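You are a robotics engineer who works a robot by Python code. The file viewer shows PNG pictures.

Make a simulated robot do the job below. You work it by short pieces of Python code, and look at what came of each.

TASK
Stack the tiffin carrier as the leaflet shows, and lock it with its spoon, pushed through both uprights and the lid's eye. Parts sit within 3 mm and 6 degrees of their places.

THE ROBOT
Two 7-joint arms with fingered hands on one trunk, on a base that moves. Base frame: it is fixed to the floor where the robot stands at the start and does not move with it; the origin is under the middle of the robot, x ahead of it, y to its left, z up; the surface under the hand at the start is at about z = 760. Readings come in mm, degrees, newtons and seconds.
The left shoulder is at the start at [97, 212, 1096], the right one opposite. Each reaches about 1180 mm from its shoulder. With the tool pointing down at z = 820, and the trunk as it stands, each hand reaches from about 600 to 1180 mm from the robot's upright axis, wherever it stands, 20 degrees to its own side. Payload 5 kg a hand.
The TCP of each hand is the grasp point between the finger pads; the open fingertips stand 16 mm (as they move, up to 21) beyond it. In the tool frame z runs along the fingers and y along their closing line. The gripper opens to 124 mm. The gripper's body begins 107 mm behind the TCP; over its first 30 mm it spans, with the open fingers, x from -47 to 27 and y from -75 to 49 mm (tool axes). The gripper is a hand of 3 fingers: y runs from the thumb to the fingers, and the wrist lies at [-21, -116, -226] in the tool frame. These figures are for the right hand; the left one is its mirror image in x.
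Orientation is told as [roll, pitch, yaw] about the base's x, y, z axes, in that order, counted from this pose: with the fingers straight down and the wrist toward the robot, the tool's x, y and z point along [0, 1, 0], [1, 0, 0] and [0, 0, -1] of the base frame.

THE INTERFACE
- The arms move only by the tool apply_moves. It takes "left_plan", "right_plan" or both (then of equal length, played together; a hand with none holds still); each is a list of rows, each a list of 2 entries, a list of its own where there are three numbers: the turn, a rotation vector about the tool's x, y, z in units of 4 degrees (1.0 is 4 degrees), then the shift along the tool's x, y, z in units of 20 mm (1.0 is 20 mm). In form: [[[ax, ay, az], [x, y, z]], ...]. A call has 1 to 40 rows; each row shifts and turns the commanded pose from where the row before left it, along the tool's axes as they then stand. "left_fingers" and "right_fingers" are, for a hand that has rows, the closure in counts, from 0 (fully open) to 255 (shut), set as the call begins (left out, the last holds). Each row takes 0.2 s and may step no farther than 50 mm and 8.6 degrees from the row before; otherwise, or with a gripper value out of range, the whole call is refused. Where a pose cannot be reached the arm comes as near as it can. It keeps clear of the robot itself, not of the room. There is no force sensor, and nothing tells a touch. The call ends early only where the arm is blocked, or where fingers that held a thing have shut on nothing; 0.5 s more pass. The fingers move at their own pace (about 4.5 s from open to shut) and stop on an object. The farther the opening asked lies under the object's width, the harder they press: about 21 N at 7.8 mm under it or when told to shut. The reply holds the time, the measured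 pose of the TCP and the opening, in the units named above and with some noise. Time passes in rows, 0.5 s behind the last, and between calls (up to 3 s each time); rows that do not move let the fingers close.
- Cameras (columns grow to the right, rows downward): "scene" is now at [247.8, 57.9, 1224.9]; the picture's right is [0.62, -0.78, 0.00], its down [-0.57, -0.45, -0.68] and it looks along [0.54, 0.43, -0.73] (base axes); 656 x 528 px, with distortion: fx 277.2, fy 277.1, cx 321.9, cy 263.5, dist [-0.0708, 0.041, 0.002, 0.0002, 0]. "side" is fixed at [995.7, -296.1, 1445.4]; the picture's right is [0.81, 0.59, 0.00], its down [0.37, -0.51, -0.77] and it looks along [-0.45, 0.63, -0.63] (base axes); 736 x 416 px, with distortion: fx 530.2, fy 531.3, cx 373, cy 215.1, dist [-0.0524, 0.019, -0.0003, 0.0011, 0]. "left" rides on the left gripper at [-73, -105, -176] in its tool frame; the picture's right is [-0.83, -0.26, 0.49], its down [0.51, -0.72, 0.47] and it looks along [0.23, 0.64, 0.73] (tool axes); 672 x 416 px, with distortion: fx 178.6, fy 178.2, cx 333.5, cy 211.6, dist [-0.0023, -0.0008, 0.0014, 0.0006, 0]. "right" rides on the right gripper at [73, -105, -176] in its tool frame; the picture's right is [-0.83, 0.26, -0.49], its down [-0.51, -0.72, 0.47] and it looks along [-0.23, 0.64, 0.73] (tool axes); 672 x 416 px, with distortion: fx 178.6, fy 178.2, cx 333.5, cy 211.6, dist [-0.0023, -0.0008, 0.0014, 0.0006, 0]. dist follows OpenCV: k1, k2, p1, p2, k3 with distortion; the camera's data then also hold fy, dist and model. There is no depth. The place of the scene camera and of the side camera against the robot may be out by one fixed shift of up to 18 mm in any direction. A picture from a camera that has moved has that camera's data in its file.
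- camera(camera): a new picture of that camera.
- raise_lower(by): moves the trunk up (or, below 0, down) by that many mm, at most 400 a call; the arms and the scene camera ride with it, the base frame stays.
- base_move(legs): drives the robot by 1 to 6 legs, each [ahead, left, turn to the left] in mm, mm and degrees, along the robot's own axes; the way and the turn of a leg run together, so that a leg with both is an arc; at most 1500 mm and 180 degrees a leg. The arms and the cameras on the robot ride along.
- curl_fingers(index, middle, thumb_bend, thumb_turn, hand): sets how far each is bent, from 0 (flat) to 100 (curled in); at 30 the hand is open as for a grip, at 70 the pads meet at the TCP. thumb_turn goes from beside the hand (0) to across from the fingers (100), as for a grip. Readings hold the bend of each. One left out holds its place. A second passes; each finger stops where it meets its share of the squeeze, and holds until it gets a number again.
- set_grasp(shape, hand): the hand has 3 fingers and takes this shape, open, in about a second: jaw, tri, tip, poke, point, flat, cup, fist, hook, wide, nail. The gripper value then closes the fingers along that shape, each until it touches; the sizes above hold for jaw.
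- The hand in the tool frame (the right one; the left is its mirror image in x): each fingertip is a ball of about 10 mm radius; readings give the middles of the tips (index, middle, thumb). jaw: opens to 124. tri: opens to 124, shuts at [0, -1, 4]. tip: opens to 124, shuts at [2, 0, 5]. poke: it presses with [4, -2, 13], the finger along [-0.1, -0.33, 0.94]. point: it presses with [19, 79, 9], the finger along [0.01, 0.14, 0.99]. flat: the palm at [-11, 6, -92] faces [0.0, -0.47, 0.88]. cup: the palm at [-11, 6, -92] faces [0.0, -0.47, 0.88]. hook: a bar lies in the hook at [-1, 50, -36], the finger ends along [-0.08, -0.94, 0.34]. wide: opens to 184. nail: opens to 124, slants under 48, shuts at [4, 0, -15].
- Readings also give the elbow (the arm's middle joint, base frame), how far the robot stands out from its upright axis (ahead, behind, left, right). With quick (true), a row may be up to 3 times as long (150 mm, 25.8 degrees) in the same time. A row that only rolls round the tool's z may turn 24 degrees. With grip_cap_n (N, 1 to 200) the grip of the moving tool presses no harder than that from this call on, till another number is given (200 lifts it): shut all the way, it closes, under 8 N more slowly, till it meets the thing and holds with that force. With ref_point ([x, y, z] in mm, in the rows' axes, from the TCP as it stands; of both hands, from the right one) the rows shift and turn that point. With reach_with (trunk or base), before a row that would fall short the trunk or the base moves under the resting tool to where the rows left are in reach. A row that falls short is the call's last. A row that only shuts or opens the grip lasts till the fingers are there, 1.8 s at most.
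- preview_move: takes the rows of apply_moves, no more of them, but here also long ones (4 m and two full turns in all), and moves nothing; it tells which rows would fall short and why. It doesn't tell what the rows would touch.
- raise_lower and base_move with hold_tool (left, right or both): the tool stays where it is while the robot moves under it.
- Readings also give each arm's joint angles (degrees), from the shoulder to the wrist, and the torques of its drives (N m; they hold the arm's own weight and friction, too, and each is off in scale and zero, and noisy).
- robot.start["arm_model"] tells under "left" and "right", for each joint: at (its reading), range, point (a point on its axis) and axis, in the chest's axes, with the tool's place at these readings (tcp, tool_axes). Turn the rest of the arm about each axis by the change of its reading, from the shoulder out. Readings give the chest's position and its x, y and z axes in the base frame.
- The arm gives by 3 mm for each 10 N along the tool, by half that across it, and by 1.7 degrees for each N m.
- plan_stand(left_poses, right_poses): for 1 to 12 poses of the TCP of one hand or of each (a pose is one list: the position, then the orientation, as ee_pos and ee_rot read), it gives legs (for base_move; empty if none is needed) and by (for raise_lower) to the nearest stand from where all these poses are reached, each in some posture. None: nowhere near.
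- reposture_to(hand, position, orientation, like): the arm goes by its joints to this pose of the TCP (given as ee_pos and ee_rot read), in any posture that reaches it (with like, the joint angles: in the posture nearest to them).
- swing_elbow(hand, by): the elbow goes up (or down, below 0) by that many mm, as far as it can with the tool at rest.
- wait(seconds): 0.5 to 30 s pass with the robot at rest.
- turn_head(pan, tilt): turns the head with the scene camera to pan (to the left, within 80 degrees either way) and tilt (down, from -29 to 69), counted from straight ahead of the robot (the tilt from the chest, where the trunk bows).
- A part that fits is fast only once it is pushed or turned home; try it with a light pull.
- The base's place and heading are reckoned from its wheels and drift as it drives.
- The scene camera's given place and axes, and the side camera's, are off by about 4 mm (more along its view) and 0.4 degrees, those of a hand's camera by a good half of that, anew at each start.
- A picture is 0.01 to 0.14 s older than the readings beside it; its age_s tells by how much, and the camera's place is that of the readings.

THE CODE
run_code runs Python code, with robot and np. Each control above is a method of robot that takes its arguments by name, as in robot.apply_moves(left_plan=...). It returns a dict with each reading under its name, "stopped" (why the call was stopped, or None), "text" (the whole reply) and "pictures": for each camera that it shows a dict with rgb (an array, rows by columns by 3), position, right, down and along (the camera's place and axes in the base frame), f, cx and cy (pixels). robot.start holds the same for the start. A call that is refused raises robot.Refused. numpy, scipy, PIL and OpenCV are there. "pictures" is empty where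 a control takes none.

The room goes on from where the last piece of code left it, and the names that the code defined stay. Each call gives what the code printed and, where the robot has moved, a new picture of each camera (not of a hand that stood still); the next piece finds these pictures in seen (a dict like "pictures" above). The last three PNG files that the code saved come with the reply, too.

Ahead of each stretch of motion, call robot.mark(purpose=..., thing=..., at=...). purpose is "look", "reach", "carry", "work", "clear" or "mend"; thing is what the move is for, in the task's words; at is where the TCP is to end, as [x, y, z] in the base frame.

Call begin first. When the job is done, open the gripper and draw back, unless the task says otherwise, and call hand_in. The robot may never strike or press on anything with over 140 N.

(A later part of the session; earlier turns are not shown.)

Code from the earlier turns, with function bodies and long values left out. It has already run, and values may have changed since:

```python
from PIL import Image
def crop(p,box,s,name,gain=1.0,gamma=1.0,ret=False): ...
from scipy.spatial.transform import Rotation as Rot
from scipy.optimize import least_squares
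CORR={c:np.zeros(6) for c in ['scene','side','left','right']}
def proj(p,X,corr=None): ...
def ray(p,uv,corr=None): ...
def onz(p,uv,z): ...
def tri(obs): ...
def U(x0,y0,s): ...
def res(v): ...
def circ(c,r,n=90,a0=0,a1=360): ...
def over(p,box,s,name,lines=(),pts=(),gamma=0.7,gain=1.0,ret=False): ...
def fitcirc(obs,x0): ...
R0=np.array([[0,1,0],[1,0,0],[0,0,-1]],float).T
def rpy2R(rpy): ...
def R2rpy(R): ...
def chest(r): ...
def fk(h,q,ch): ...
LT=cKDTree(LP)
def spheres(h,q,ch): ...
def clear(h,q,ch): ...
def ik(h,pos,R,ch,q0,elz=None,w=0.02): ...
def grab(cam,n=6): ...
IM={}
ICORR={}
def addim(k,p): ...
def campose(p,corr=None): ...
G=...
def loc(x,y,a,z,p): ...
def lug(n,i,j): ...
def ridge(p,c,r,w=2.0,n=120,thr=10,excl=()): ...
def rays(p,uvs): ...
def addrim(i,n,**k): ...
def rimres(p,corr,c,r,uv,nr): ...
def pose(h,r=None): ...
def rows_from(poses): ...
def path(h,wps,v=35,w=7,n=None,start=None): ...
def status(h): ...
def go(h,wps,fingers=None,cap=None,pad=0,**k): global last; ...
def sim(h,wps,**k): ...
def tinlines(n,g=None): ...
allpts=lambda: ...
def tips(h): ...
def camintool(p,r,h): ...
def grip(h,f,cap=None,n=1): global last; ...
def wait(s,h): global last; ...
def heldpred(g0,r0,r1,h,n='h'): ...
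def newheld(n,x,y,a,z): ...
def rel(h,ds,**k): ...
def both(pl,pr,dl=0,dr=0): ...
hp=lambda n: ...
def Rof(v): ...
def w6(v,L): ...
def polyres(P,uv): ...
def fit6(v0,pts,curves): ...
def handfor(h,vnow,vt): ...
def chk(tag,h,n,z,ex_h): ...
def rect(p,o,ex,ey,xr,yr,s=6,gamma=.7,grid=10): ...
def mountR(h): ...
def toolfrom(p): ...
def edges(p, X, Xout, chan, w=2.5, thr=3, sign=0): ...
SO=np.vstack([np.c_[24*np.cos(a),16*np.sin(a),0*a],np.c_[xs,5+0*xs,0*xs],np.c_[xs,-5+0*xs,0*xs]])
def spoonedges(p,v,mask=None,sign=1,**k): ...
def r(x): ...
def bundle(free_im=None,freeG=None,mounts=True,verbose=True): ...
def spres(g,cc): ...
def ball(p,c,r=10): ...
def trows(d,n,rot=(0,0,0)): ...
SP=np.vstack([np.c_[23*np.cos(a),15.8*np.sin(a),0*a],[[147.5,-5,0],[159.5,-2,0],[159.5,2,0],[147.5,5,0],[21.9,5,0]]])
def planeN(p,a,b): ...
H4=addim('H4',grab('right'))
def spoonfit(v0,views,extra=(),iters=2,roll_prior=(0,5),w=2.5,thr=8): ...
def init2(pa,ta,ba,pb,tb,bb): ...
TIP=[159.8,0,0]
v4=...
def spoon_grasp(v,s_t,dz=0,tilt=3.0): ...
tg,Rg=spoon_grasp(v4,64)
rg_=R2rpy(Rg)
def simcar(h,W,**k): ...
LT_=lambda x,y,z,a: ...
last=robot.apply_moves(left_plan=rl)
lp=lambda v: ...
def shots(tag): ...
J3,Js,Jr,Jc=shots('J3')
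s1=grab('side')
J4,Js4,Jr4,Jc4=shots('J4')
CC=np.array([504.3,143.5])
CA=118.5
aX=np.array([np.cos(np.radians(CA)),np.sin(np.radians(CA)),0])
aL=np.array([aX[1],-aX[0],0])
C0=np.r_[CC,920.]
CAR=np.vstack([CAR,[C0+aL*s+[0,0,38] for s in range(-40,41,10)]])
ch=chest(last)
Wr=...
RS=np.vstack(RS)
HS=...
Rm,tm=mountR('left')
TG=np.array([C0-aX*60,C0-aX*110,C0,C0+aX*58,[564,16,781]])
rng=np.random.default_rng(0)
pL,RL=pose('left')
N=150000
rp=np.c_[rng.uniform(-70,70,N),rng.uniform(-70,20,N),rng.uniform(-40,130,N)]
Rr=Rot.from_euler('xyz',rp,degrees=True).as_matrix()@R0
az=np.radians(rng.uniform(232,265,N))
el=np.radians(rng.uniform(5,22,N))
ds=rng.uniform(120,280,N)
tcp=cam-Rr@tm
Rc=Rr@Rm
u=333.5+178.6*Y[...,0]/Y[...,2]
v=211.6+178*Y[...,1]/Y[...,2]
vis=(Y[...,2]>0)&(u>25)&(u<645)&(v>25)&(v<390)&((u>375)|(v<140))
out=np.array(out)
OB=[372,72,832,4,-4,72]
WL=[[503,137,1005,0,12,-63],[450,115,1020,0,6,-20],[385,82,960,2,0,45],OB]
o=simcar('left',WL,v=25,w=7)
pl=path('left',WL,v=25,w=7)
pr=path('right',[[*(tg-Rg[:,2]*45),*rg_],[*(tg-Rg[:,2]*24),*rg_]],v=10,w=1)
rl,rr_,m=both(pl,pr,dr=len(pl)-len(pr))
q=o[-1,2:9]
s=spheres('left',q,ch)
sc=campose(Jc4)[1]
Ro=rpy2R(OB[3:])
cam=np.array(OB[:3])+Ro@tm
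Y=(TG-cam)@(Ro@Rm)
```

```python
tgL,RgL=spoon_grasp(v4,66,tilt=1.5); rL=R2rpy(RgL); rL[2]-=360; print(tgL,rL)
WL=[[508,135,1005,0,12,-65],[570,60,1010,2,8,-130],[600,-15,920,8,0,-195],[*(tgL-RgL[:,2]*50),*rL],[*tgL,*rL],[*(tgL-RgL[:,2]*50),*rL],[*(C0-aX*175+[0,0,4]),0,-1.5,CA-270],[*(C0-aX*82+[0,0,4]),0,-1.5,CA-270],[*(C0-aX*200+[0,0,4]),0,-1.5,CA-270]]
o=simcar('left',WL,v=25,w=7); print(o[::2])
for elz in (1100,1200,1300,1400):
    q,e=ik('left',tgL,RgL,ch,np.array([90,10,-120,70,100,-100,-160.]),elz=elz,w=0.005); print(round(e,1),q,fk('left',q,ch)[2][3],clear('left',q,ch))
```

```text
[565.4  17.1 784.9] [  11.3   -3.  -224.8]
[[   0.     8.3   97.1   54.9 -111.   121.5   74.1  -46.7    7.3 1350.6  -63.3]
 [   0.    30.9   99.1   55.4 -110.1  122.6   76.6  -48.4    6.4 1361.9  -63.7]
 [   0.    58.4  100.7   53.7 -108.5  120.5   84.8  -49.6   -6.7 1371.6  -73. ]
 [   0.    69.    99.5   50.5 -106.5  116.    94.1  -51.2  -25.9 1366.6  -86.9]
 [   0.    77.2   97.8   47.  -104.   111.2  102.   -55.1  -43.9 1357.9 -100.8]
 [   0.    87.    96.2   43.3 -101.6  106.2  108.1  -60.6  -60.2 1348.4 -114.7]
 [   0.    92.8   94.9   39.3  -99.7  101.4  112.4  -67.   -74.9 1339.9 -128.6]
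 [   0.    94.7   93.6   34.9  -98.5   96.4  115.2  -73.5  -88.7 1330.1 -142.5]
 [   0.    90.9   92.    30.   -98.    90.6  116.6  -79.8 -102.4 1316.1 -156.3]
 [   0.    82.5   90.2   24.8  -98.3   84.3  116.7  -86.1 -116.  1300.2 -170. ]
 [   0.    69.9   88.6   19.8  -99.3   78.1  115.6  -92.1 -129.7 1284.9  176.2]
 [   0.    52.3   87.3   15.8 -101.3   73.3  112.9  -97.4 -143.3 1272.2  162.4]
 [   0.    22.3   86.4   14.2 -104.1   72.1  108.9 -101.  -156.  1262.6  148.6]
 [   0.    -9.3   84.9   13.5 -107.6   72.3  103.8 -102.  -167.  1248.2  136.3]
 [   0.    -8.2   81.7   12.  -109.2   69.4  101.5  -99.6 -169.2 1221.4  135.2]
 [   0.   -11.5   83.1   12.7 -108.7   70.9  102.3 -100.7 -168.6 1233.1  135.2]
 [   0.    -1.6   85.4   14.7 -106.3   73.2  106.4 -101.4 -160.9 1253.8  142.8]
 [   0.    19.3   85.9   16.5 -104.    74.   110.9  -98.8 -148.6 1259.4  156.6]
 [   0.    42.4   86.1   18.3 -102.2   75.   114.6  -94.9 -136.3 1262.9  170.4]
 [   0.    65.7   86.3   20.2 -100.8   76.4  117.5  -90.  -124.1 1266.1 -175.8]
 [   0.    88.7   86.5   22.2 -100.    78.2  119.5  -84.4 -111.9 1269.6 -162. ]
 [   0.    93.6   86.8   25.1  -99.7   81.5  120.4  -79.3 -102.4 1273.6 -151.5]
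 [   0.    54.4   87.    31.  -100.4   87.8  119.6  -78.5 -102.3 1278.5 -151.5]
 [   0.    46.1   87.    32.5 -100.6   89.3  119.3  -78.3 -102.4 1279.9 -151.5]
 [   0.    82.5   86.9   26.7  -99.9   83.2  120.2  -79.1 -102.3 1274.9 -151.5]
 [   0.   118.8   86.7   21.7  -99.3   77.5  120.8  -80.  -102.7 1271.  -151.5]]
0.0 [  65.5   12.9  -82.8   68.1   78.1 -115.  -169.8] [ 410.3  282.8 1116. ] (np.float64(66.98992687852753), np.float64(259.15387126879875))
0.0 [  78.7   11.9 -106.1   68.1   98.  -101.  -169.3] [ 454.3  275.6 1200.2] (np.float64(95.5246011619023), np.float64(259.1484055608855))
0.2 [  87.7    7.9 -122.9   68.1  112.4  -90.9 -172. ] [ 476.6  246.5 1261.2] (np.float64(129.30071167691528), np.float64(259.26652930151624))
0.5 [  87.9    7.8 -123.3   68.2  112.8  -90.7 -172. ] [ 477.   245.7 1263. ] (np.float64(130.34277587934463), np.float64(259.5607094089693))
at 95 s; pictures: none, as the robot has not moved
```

```python
LS=np.vstack([spheres('left',x[2:9],ch) for x in o[::2]])
HR=HS*[-1,1,1,1]; Rm,tm=mountR('right'); pR,RR=pose('right'); out=[]
N=250000; rp=np.c_[rng.uniform(-45,45,N),rng.uniform(-50,20,N),rng.uniform(10,150,N)]
Rr=Rot.from_euler('xyz',rp,degrees=True).as_matrix()@R0
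az=np.radians(rng.uniform(232,268,N)); el=np.radians(rng.uniform(3,18,N)); ds=rng.uniform(120,280,N)
cam=TG[0]+ds[:,None]*np.c_[np.cos(az)*np.cos(el),np.sin(az)*np.cos(el),np.sin(el)]; tcp=cam-Rr@tm; Rc=Rr@Rm
Y=np.einsum('nkj,nji->nki',TG[None]-cam[:,None],Rc); u=333.5+178.6*Y[...,0]/Y[...,2]; v=211.6+178*Y[...,1]/Y[...,2]
vis=(Y[...,2]>0)&(u>25)&(u<645)&(v>25)&(v<390)&((u<305)|(v<145))
for i in np.where(vis.all(1))[0]:
    s=tcp[i]+HR[:,:3]@Rr[i].T
    c=min((s[:,2]-HR[:,3]).min()-762,s[1,0]-230)
    if c<30: continue
    c=min(c,(np.linalg.norm(s[:,None]-CAR[None],axis=2)-HR[:,3:]).min())
    if c<30: continue
    c=min(c,(np.linalg.norm(s[:,None]-LS[None,:,:3],axis=2)-HR[:,3:]-LS[None,:,3]).min())
    if c<15: continue
    ang=np.degrees(Rot.from_matrix(RR.T@Rr[i]).magnitude()); out.append([178/Y[i,0,2],ang,c,*tcp[i],*rp[i],np.degrees(az[i]),np.degrees(el[i]),u[i,0],v[i,0],*s[1]])
out=np.array(out); print(len(out))
for x in out[np.argsort(out[:,1]/200-out[:,0])][:16]:
    q,e=ik('right',x[3:6],rpy2R(x[6:9]),ch,np.array([55,40,-80,120,70,-50,0.]),w=0.005); print(np.array2string(x,precision=1,max_line_width=200),round(e,1),q.round(0))
```

```text
74
[   1.1   92.5   20.1  655.4  -92.   827.3   12.8  -15.6   40.7  267.    13.1  161.7   80.   572.7 -256.  1004.1] 0.0 [ 51.  47. -69.  95.  72. -24.  -3.]
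[   1.    96.9   20.7  675.7  -82.2  844.6   17.3  -27.4   36.6  267.3    9.5  140.   114.5  567.5 -271.1  977.2] 0.0 [ 69.  49. -98.  93.  66.   5.  17.]
[   1.1  100.4   26.   665.9 -111.   849.5   10.6  -27.9   34.8  262.2    9.3  135.5   89.8  533.4 -279.   988.1] 0.0 [ 38.  48. -57.  99.  57. -14.   4.]
[   1.    97.9   24.7  636.6  -99.1  827.3   12.8  -18.9   35.6  260.    11.1  170.9   83.9  531.6 -260.9  994. ] 0.0 [ 42.  48. -61. 100.  57. -22.  10.]
[   1.    92.1   15.6  639.6  -90.4  828.1   16.3  -10.6   40.5  267.3   16.3  175.3   95.3  577.4 -253.2 1014.1] 0.0 [ 52.  47. -69.  96.  76. -30.  -2.]
[   1.1  110.4   27.8  581.4 -105.2  823.7   15.1  -11.8   22.2  248.    15.4  176.5   90.   466.  -237.8 1008.4] 0.0 [ 30.  48. -51. 111.  32. -36.  38.]
[   1.   107.8   16.2  628.9  -89.5  840.2   12.5  -32.2   27.3  249.9    5.2  173.1  103.5  471.2 -249.   961.2] 0.0 [ 20.  40. -38. 105.  37. -18.  12.]
[   1.   111.8   29.8  606.  -103.9  825.9   13.5  -28.3   22.2  245.7    4.8  173.2   90.3  445.  -248.8  960.3] 0.0 [ 16.  40. -35. 108.  26. -23.  24.]
[   0.9   95.8   26.2  623.  -105.6  825.8   18.3  -10.    36.7  264.1   15.6  177.6   96.8  556.7 -268.1 1010.6] 0.0 [ 50.  50. -69.  98.  73. -28.   4.]
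[   1.   108.7   15.1  615.5  -89.9  826.    20.6  -26.2   23.5  251.2    6.7  171.5  114.5  476.9 -258.3  957.9] 0.0 [ 23.  43. -43. 104.  44. -18.  17.]
[   1.   100.4   19.7  644.8  -91.2  825.9   21.3  -26.6   32.1  261.2    6.   164.4  113.3  533.9 -280.6  955.5] 0.0 [ 59.  51. -89.  95.  70.   3.  11.]
[   1.   110.7   21.3  608.2  -96.7  833.7   12.8  -30.5   23.9  245.2    4.9  182.8  100.5  445.3 -246.1  960.6] 0.0 [ 14.  37. -32. 108.  32. -22.  14.]
[   1.   112.4   21.6  611.1  -93.5  842.5   21.2  -24.3   19.6  249.8   11.8  161.5  133.2  466.5 -252.2  979.9] 0.0 [ 22.  43. -40. 107.  34. -24.  29.]
[   0.9   99.8   18.9  620.4  -97.6  825.7   13.3  -24.6   34.2  254.3    6.9  194.6   93.9  499.8 -267.2  973. ] 0.0 [ 34.  49. -56. 102.  53. -17.   9.]
[   1.   108.5   33.6  598.2 -112.1  837.8   11.1  -23.1   25.6  246.7   10.4  182.7   95.   452.6 -252.9  992.5] 0.0 [ 23.  46. -43. 110.  27. -27.  30.]
[   1.   107.9   31.9  563.1 -116.4  823.9   15.3   -7.1   24.7  248.1   16.9  193.6   84.3  468.  -248.  1020.3] 0.0 [ 34.  51. -55. 111.  39. -38.  35.]
at 95 s; pictures: none, as the robot has not moved
```

```python
rL[2]=-223.0; RgL=rpy2R(rL)
WL=[[508,135,1008,0,12,-65],[570,70,1015,2,8,-125],[600,0,925,8,0,-195],[*(tgL-RgL[:,2]*70+[8,-10,0]),*rL],[*(tgL-RgL[:,2]*26),*rL]]
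WR=[[598,-75,850,11,-8,100],[590,-118,838,12,-15,26]]
pl=path('left',WL,v=24,w=7); pr=path('right',WR,v=25,w=7.5)
rl,rr_,m=both(pl,pr); print(simcar('left',WL,v=24,w=7)[:,1],simcar('right',WR)[:,1].min())
pv=robot.preview_move(left_plan=rl,right_plan=rr_)['text']; print(pv); assert 'every row' in pv and m[2:].min()>20
robot.mark(purpose="reach",thing="spoon",at=tgL.tolist())
last=robot.apply_moves(left_plan=rl,right_plan=rr_,left_fingers=205); status('left'); status('right')
Kl,Ks,Kr,Kc=shots('K1')
over(Kl,(260,160,520,330),5,'a.png',lines=[w6(v4,SP)],pts=tips('left'),gamma=.6)
over(Kr,(60,10,380,270),4,'b.png',lines=[w6(v4,SP)],pts=tips('left')+list(TG[:4]),gamma=.6)
over(Kc,(345,285,475,400),9,'c.png',lines=[w6(v4,SP)],pts=tips('left'))
```

```text
rows 30 min[-errL,-errR,arms,Lleaf,Lwall,Rleaf,Rwall,Lup,Rup] [ -0.   -0.   21.8  73.4 229.8 203.4 252.9  98.1 228.1] [  82.2   12.7 -108.4   70.   102.5 -100.1 -167.6] [ 33.8  51.3 -55.  111.   31.4 -32.3  36.8]
[ 8.3 15.  29.4 51.9 60.6 65.9 71.  75.9 80.4 84.4 87.8 90.6 92.8 93.8 93.2 91.2 87.8 83.2 77.6 70.9 63.4 55.1 45.9 36.  26.3 16.5  6.9 -1.8 -6.4 -8.1 -7.4] 34.813823746093036
every row is in reach
left fingertips at the last pose, as now bent (base frame): [[555.0, 44.0, 805.0], [538.0, 28.0, 810.0], [588.0, 1.0, 805.0]]
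right fingertips at the last pose, as now bent (base frame): [[607.0, -100.0, 841.0], [619.0, -121.0, 836.0], [570.0, -127.0, 828.0]]
stopped: None | t 101.5
left [568.9, 21.4, 810.7] [11.4, -3.1, 137.0] w 23.6 [[-8.1, 22.7, 5.3], [15.4, 22.3, 4.9], [-0.2, -23.0, 2.5]] q [82.5, 12.7, -108.9, 70.3, 103.0, -99.8, -167.6] tq [39.91, -2.21, 12.28, -2.13, 0.61, -1.57, 0.45] el [464.4, 282.9, 1229.4] chest [-8.3, -1.1, 1375.1] clear [105.7 253.1]
stopped: None | t 101.5
right [590.0, -119.2, 837.0] [11.7, -15.2, 26.0] w 26.3 [[9.3, 22.6, 6.1], [-15.8, 22.5, 4.8], [-0.2, -24.8, 4.5]] q [37.7, 53.0, -60.3, 111.1, 28.7, -30.5, 41.9] tq [24.86, 16.61, 14.27, 12.8, -0.19, 1.59, -0.25] el [177.7, -576.0, 1109.8] chest [-8.3, -1.1, 1375.1] clear [361.7 366.7]
at 101 s; pictures: scene, right, left, side, a.png, b.png, c.png
```

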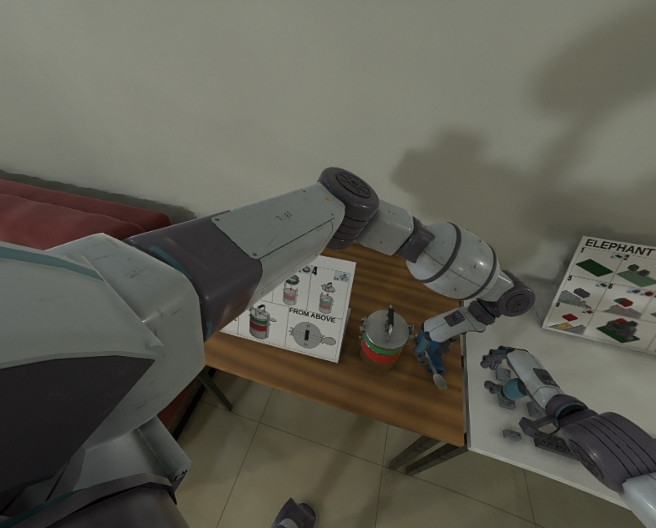

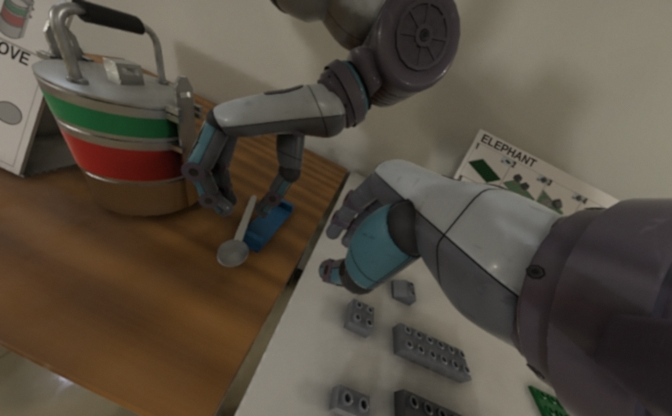

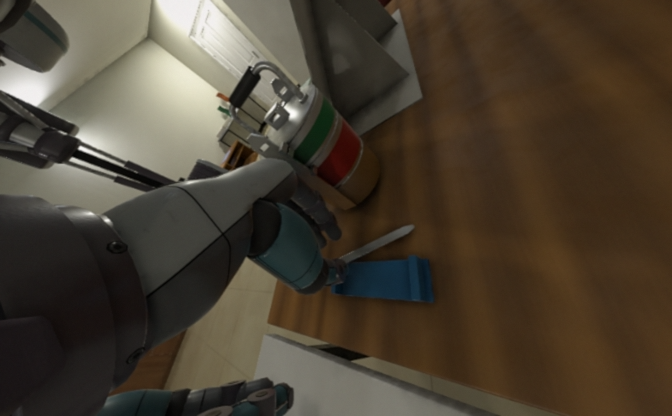

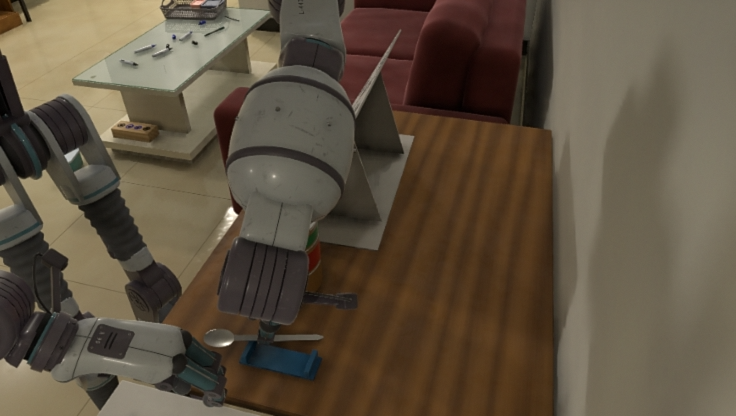

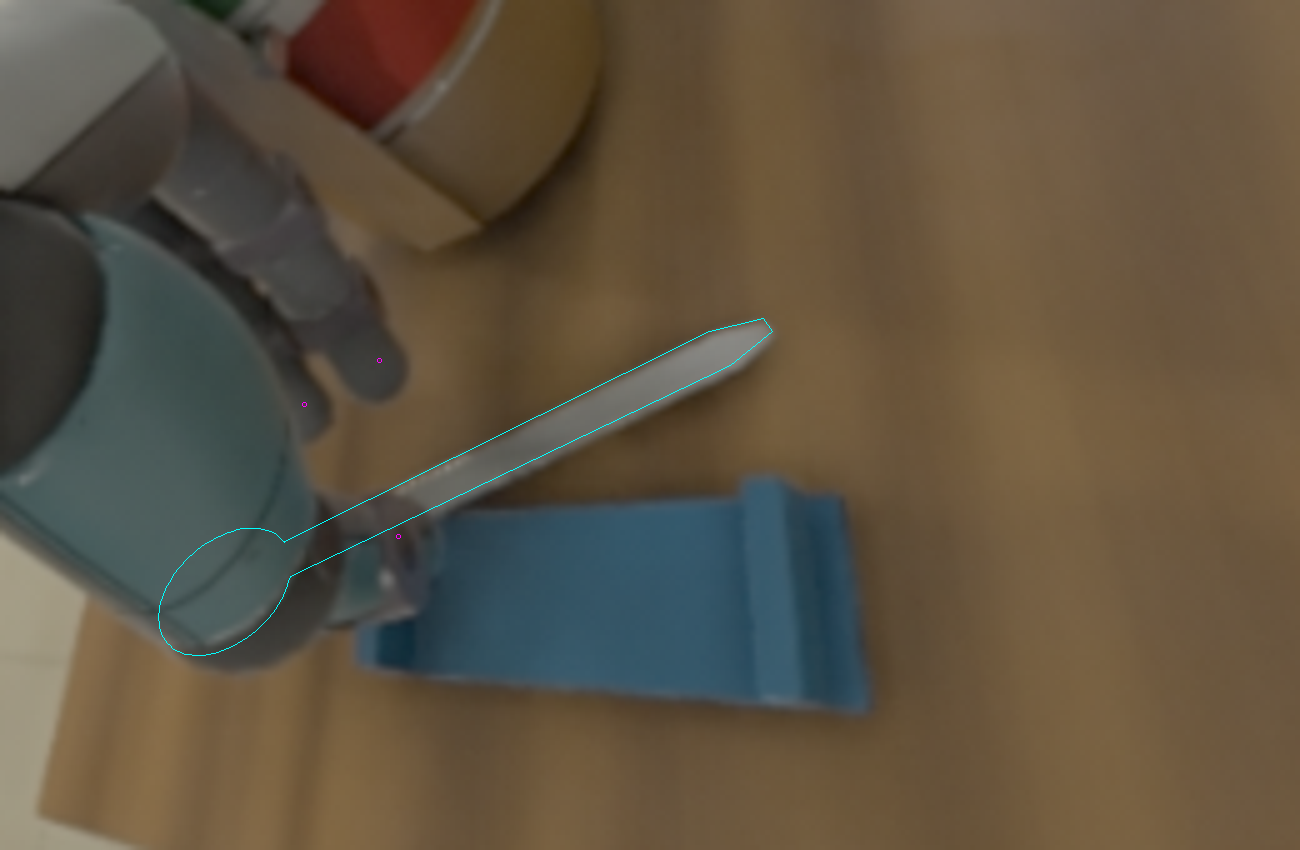

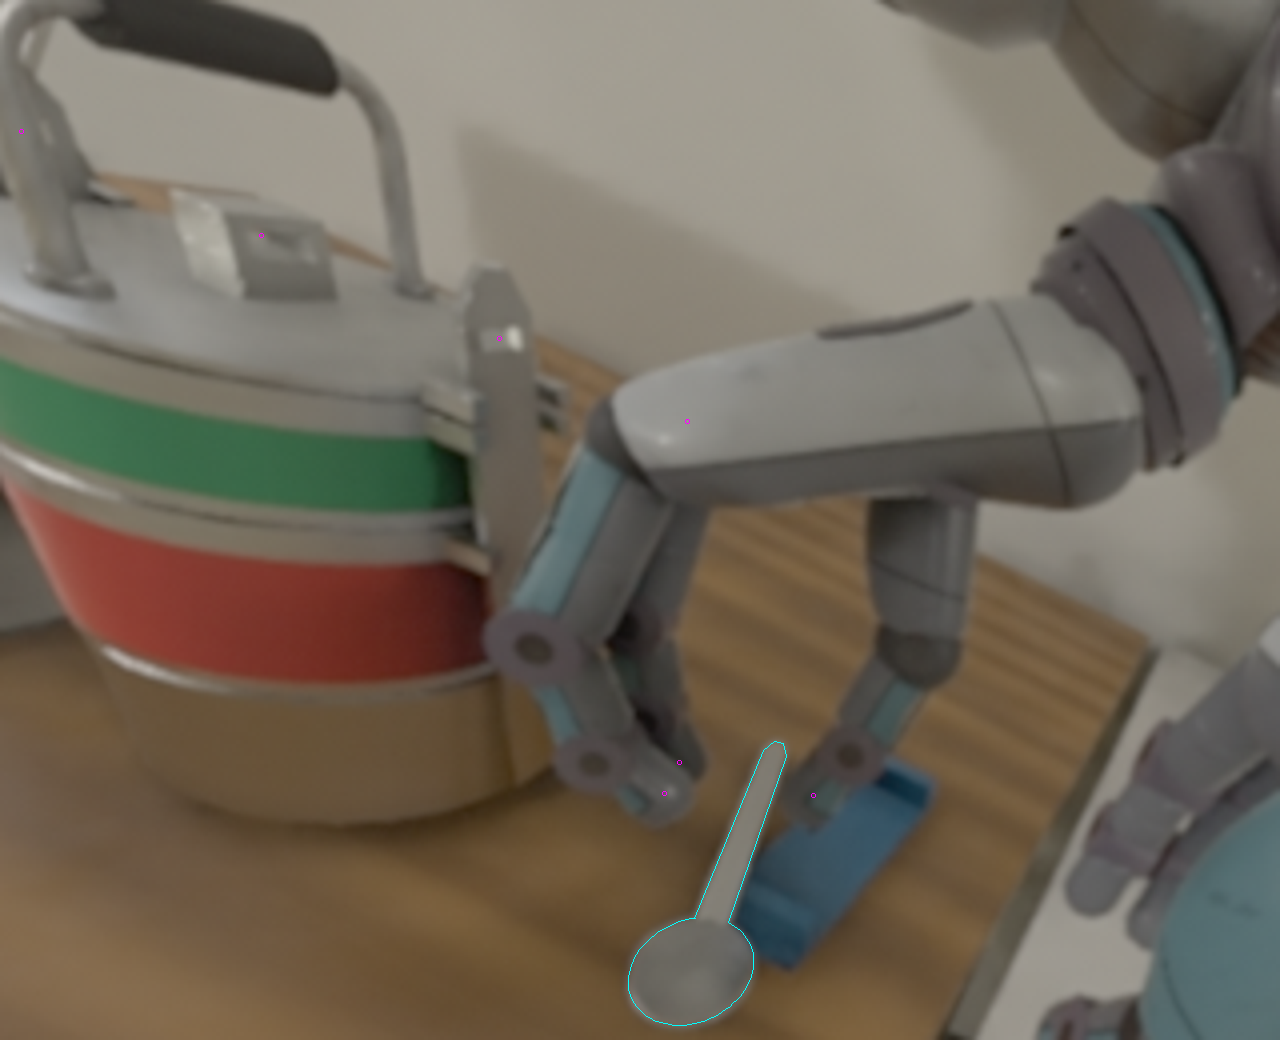

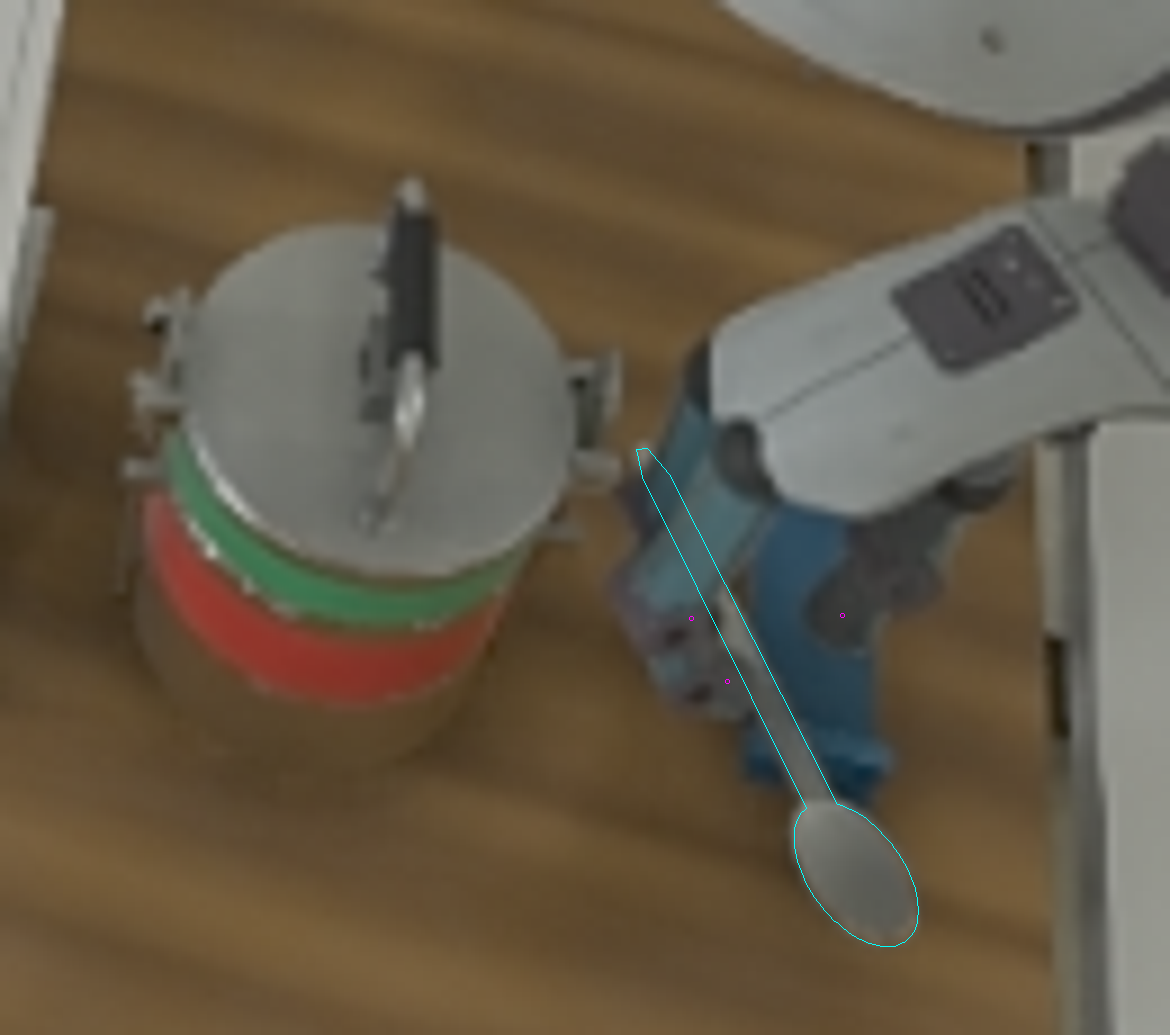

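```python
def register(p,pts=(),sp=None,sig=(0.8,0.13)):
    c0=CORR[p['name']]
    for it in range(2):
        if sp is not None: k,uv,N=spoonedges(p,sp[0],mask=sp[1],thr=8)
        def r(d):
            o=[d[:3]/sig[0],d[3:]/sig[1]]+[(proj(p,X,c0+d)-q)/s for X,q,s in pts]
            if sp is not None: o.append((((proj(p,w6(sp[0],SO[k]),c0+d)-uv)*N).sum(1)+G['Sb_'+p['name']])/1.2)
            return np.concatenate(o)
        o=least_squares(r,ICORR[p['id']],loss='soft_l1',f_scale=2); ICORR[p['id']]=o.x
    print(p['id'],o.x.round(2).tolist(),o.fun[6:6+2*len(pts)])
v5=spoonfit(v4,[(IM['H4s'],(SO[:,0]>26),1),(Ks,(SO[:,0]<45)|(SO[:,0]>100),1),(H4,SO[:,0]>26,1),(Kr,None,1),(Kl,SO[:,0]>75,1),(J3,SO[:,0]<70,1),(Kc,SO[:,0]<24,1)])
register(Kr,sp=(v5,None)); register(Kl,pts=[(w6(v5,TIP),U(260,160,5)(770,329),.5)],sp=(v5,SO[:,0]>75)); register(Kc,sp=(v5,SO[:,0]<24))
t,R=toolfrom(Kl); print(t,R2rpy(R)); tp=[t+R@np.array(f) for f in last['left_fingertips']]
for x in tp: print(Rof(v5).T@(x-v5[:3]))
over(Kr,(195,175,300,275),10,'a.png',lines=[w6(v5,SP)]+[ball(Kr,x,9) for x in tp],gamma=.6)
over(Kl,(300,205,420,300),9,'b.png',lines=[w6(v5,SP)]+[ball(Kl,x,9) for x in tp],gamma=.5)
over(Kl,(220,55,340,175),10,'c.png',pts=list(TG[:4]),gamma=.7)
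```

```text
spoon [520.01, -30.7, 794.5, 3.81, 11.85, 45.8] sd [0.18, 0.2, 0.25, 0.91, 0.15, 0.08] rms 0.79 [80, 83, 80, 121, 43, 53, 41] tip [628.8  81.2 761.7]
K1r [-0.0, -0.37, 0.05, -0.0, 0.08, 0.05] []
K1l [-0.3, -0.52, 0.17, 0.07, -0.03, 0.02] [0.2 0.5]
K1c [-0.04, -0.14, -0.0, -0.04, 0.04, -0.0] []
[568.2  20.8 811.2] [ 11.4  -3.  137.1]
[73.  26.3 25. ]
[49.5 25.1 25.3]
[ 66.6 -19.6  28.7]
at 101 s; pictures: a.png, b.png, c.png
```

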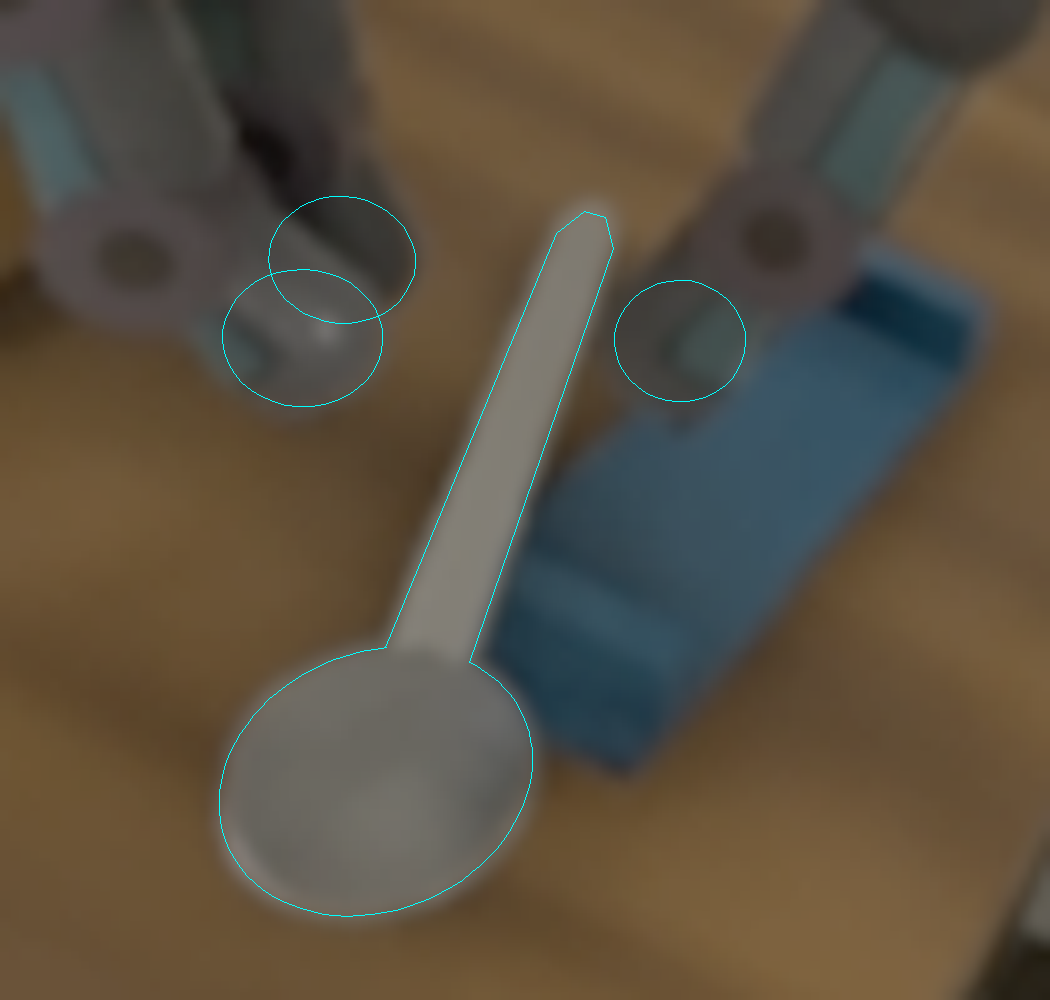

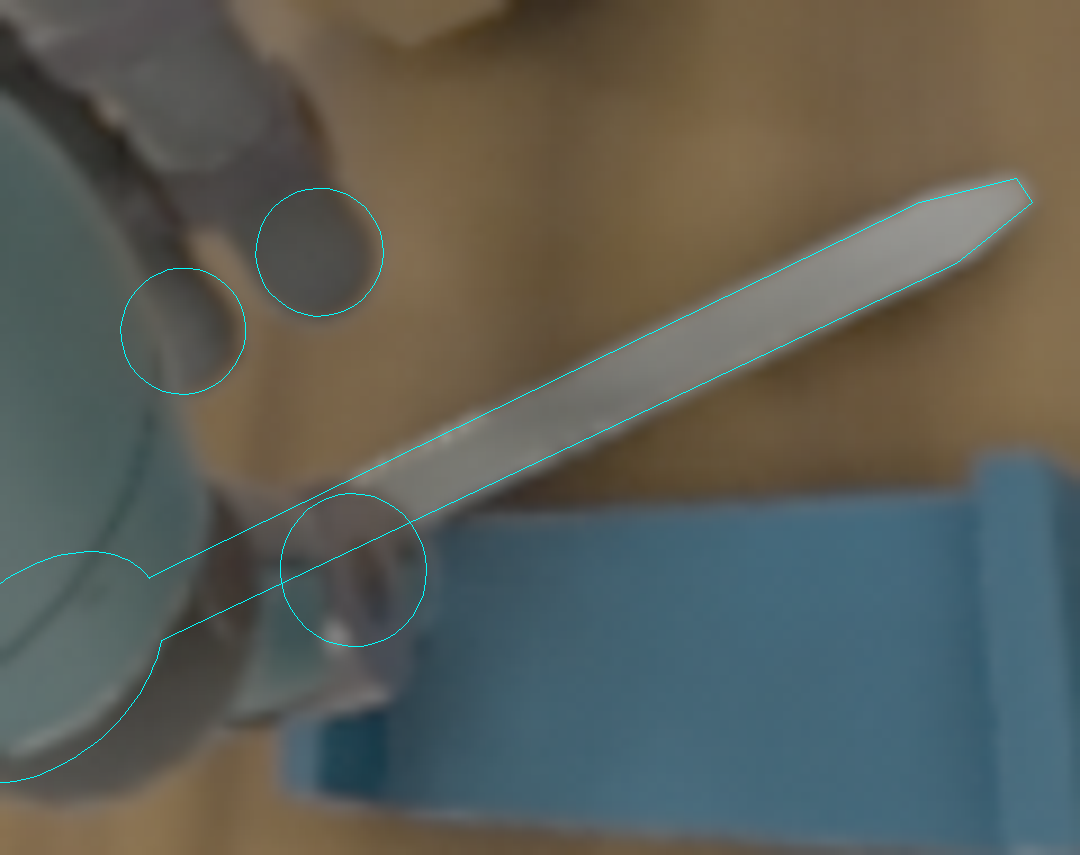

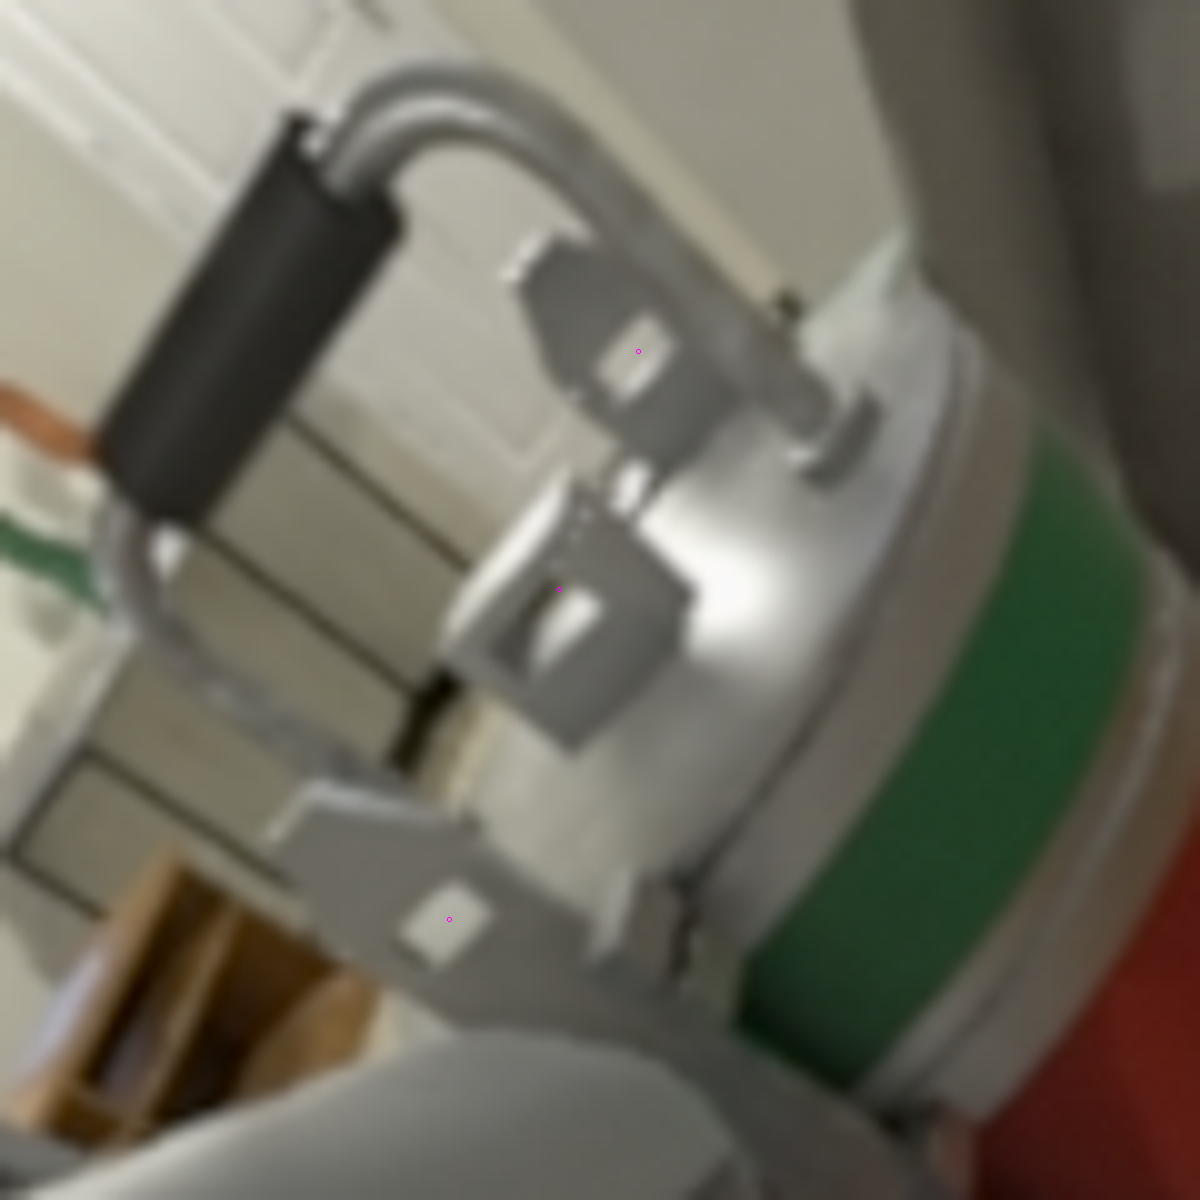

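```python
d=R.T@(Rof(v5)@np.array([1.0,-0.6,-24.8])); print(d)
last=robot.apply_moves(left_plan=trows(d,5,rot=(-1.5,0,0))); status('left')
K2l,K2s,K2r,K2c=shots('K2')
register(K2r,sp=(v5,(SO[:,0]<40)|(SO[:,0]>100))); register(K2l,sp=(v5,SO[:,0]>75))
t,R=toolfrom(K2l); print(t,R2rpy(R)); tp=[t+R@np.array(f) for f in last['left_fingertips']]
for x in tp: print(Rof(v5).T@(x-v5[:3]))
over(K2r,(195,175,300,275),10,'a.png',lines=[w6(v5,SP)]+[ball(K2r,x,9) for x in tp],gamma=.5)
over(K2l,(300,205,420,300),9,'b.png',lines=[w6(v5,SP)]+[ball(K2l,x,9) for x in tp],gamma=.5)
up=np.array([0,0,1.])
Image.fromarray(np.vstack([np.hstack([rect(p,C0+aX*a,aL,up,(-16,16),(-14,20),s=14,grid=5) for a in (-60.3,-6,57.3)]) for p in (Kl,K2l,K2r)])).save('c.png')
```

```text
[-0.8 -0.1 24.8]
stopped: None | t 102.8
left [565.1, 19.4, 786.7] [11.3, -4.4, 136.5] w 23.6 [[-8.1, 22.7, 5.3], [15.4, 22.3, 4.9], [-0.2, -23.0, 2.5]] q [80.5, 10.9, -109.4, 66.9, 102.0, -100.1, -169.0] tq [39.77, -2.84, 10.76, -1.86, 0.57, -1.52, 0.62] el [460.6, 268.5, 1212.5] chest [-8.4, -1.0, 1375.1] clear [102.1 256.3]
K2r [0.07, -0.29, 0.08, 0.01, 0.06, 0.03] []
K2l [0.4, 0.88, -0.18, -0.07, 0.04, 0.03] []
[564.9  18.8 787.4] [ 11.4  -4.2 136.5]
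[74.4 25.7  1.4]
[50.9 24.7  1.7]
[ 67.7 -20.2   4. ]
at 103 s; pictures: scene, left, side, a.png, b.png, c.png
```

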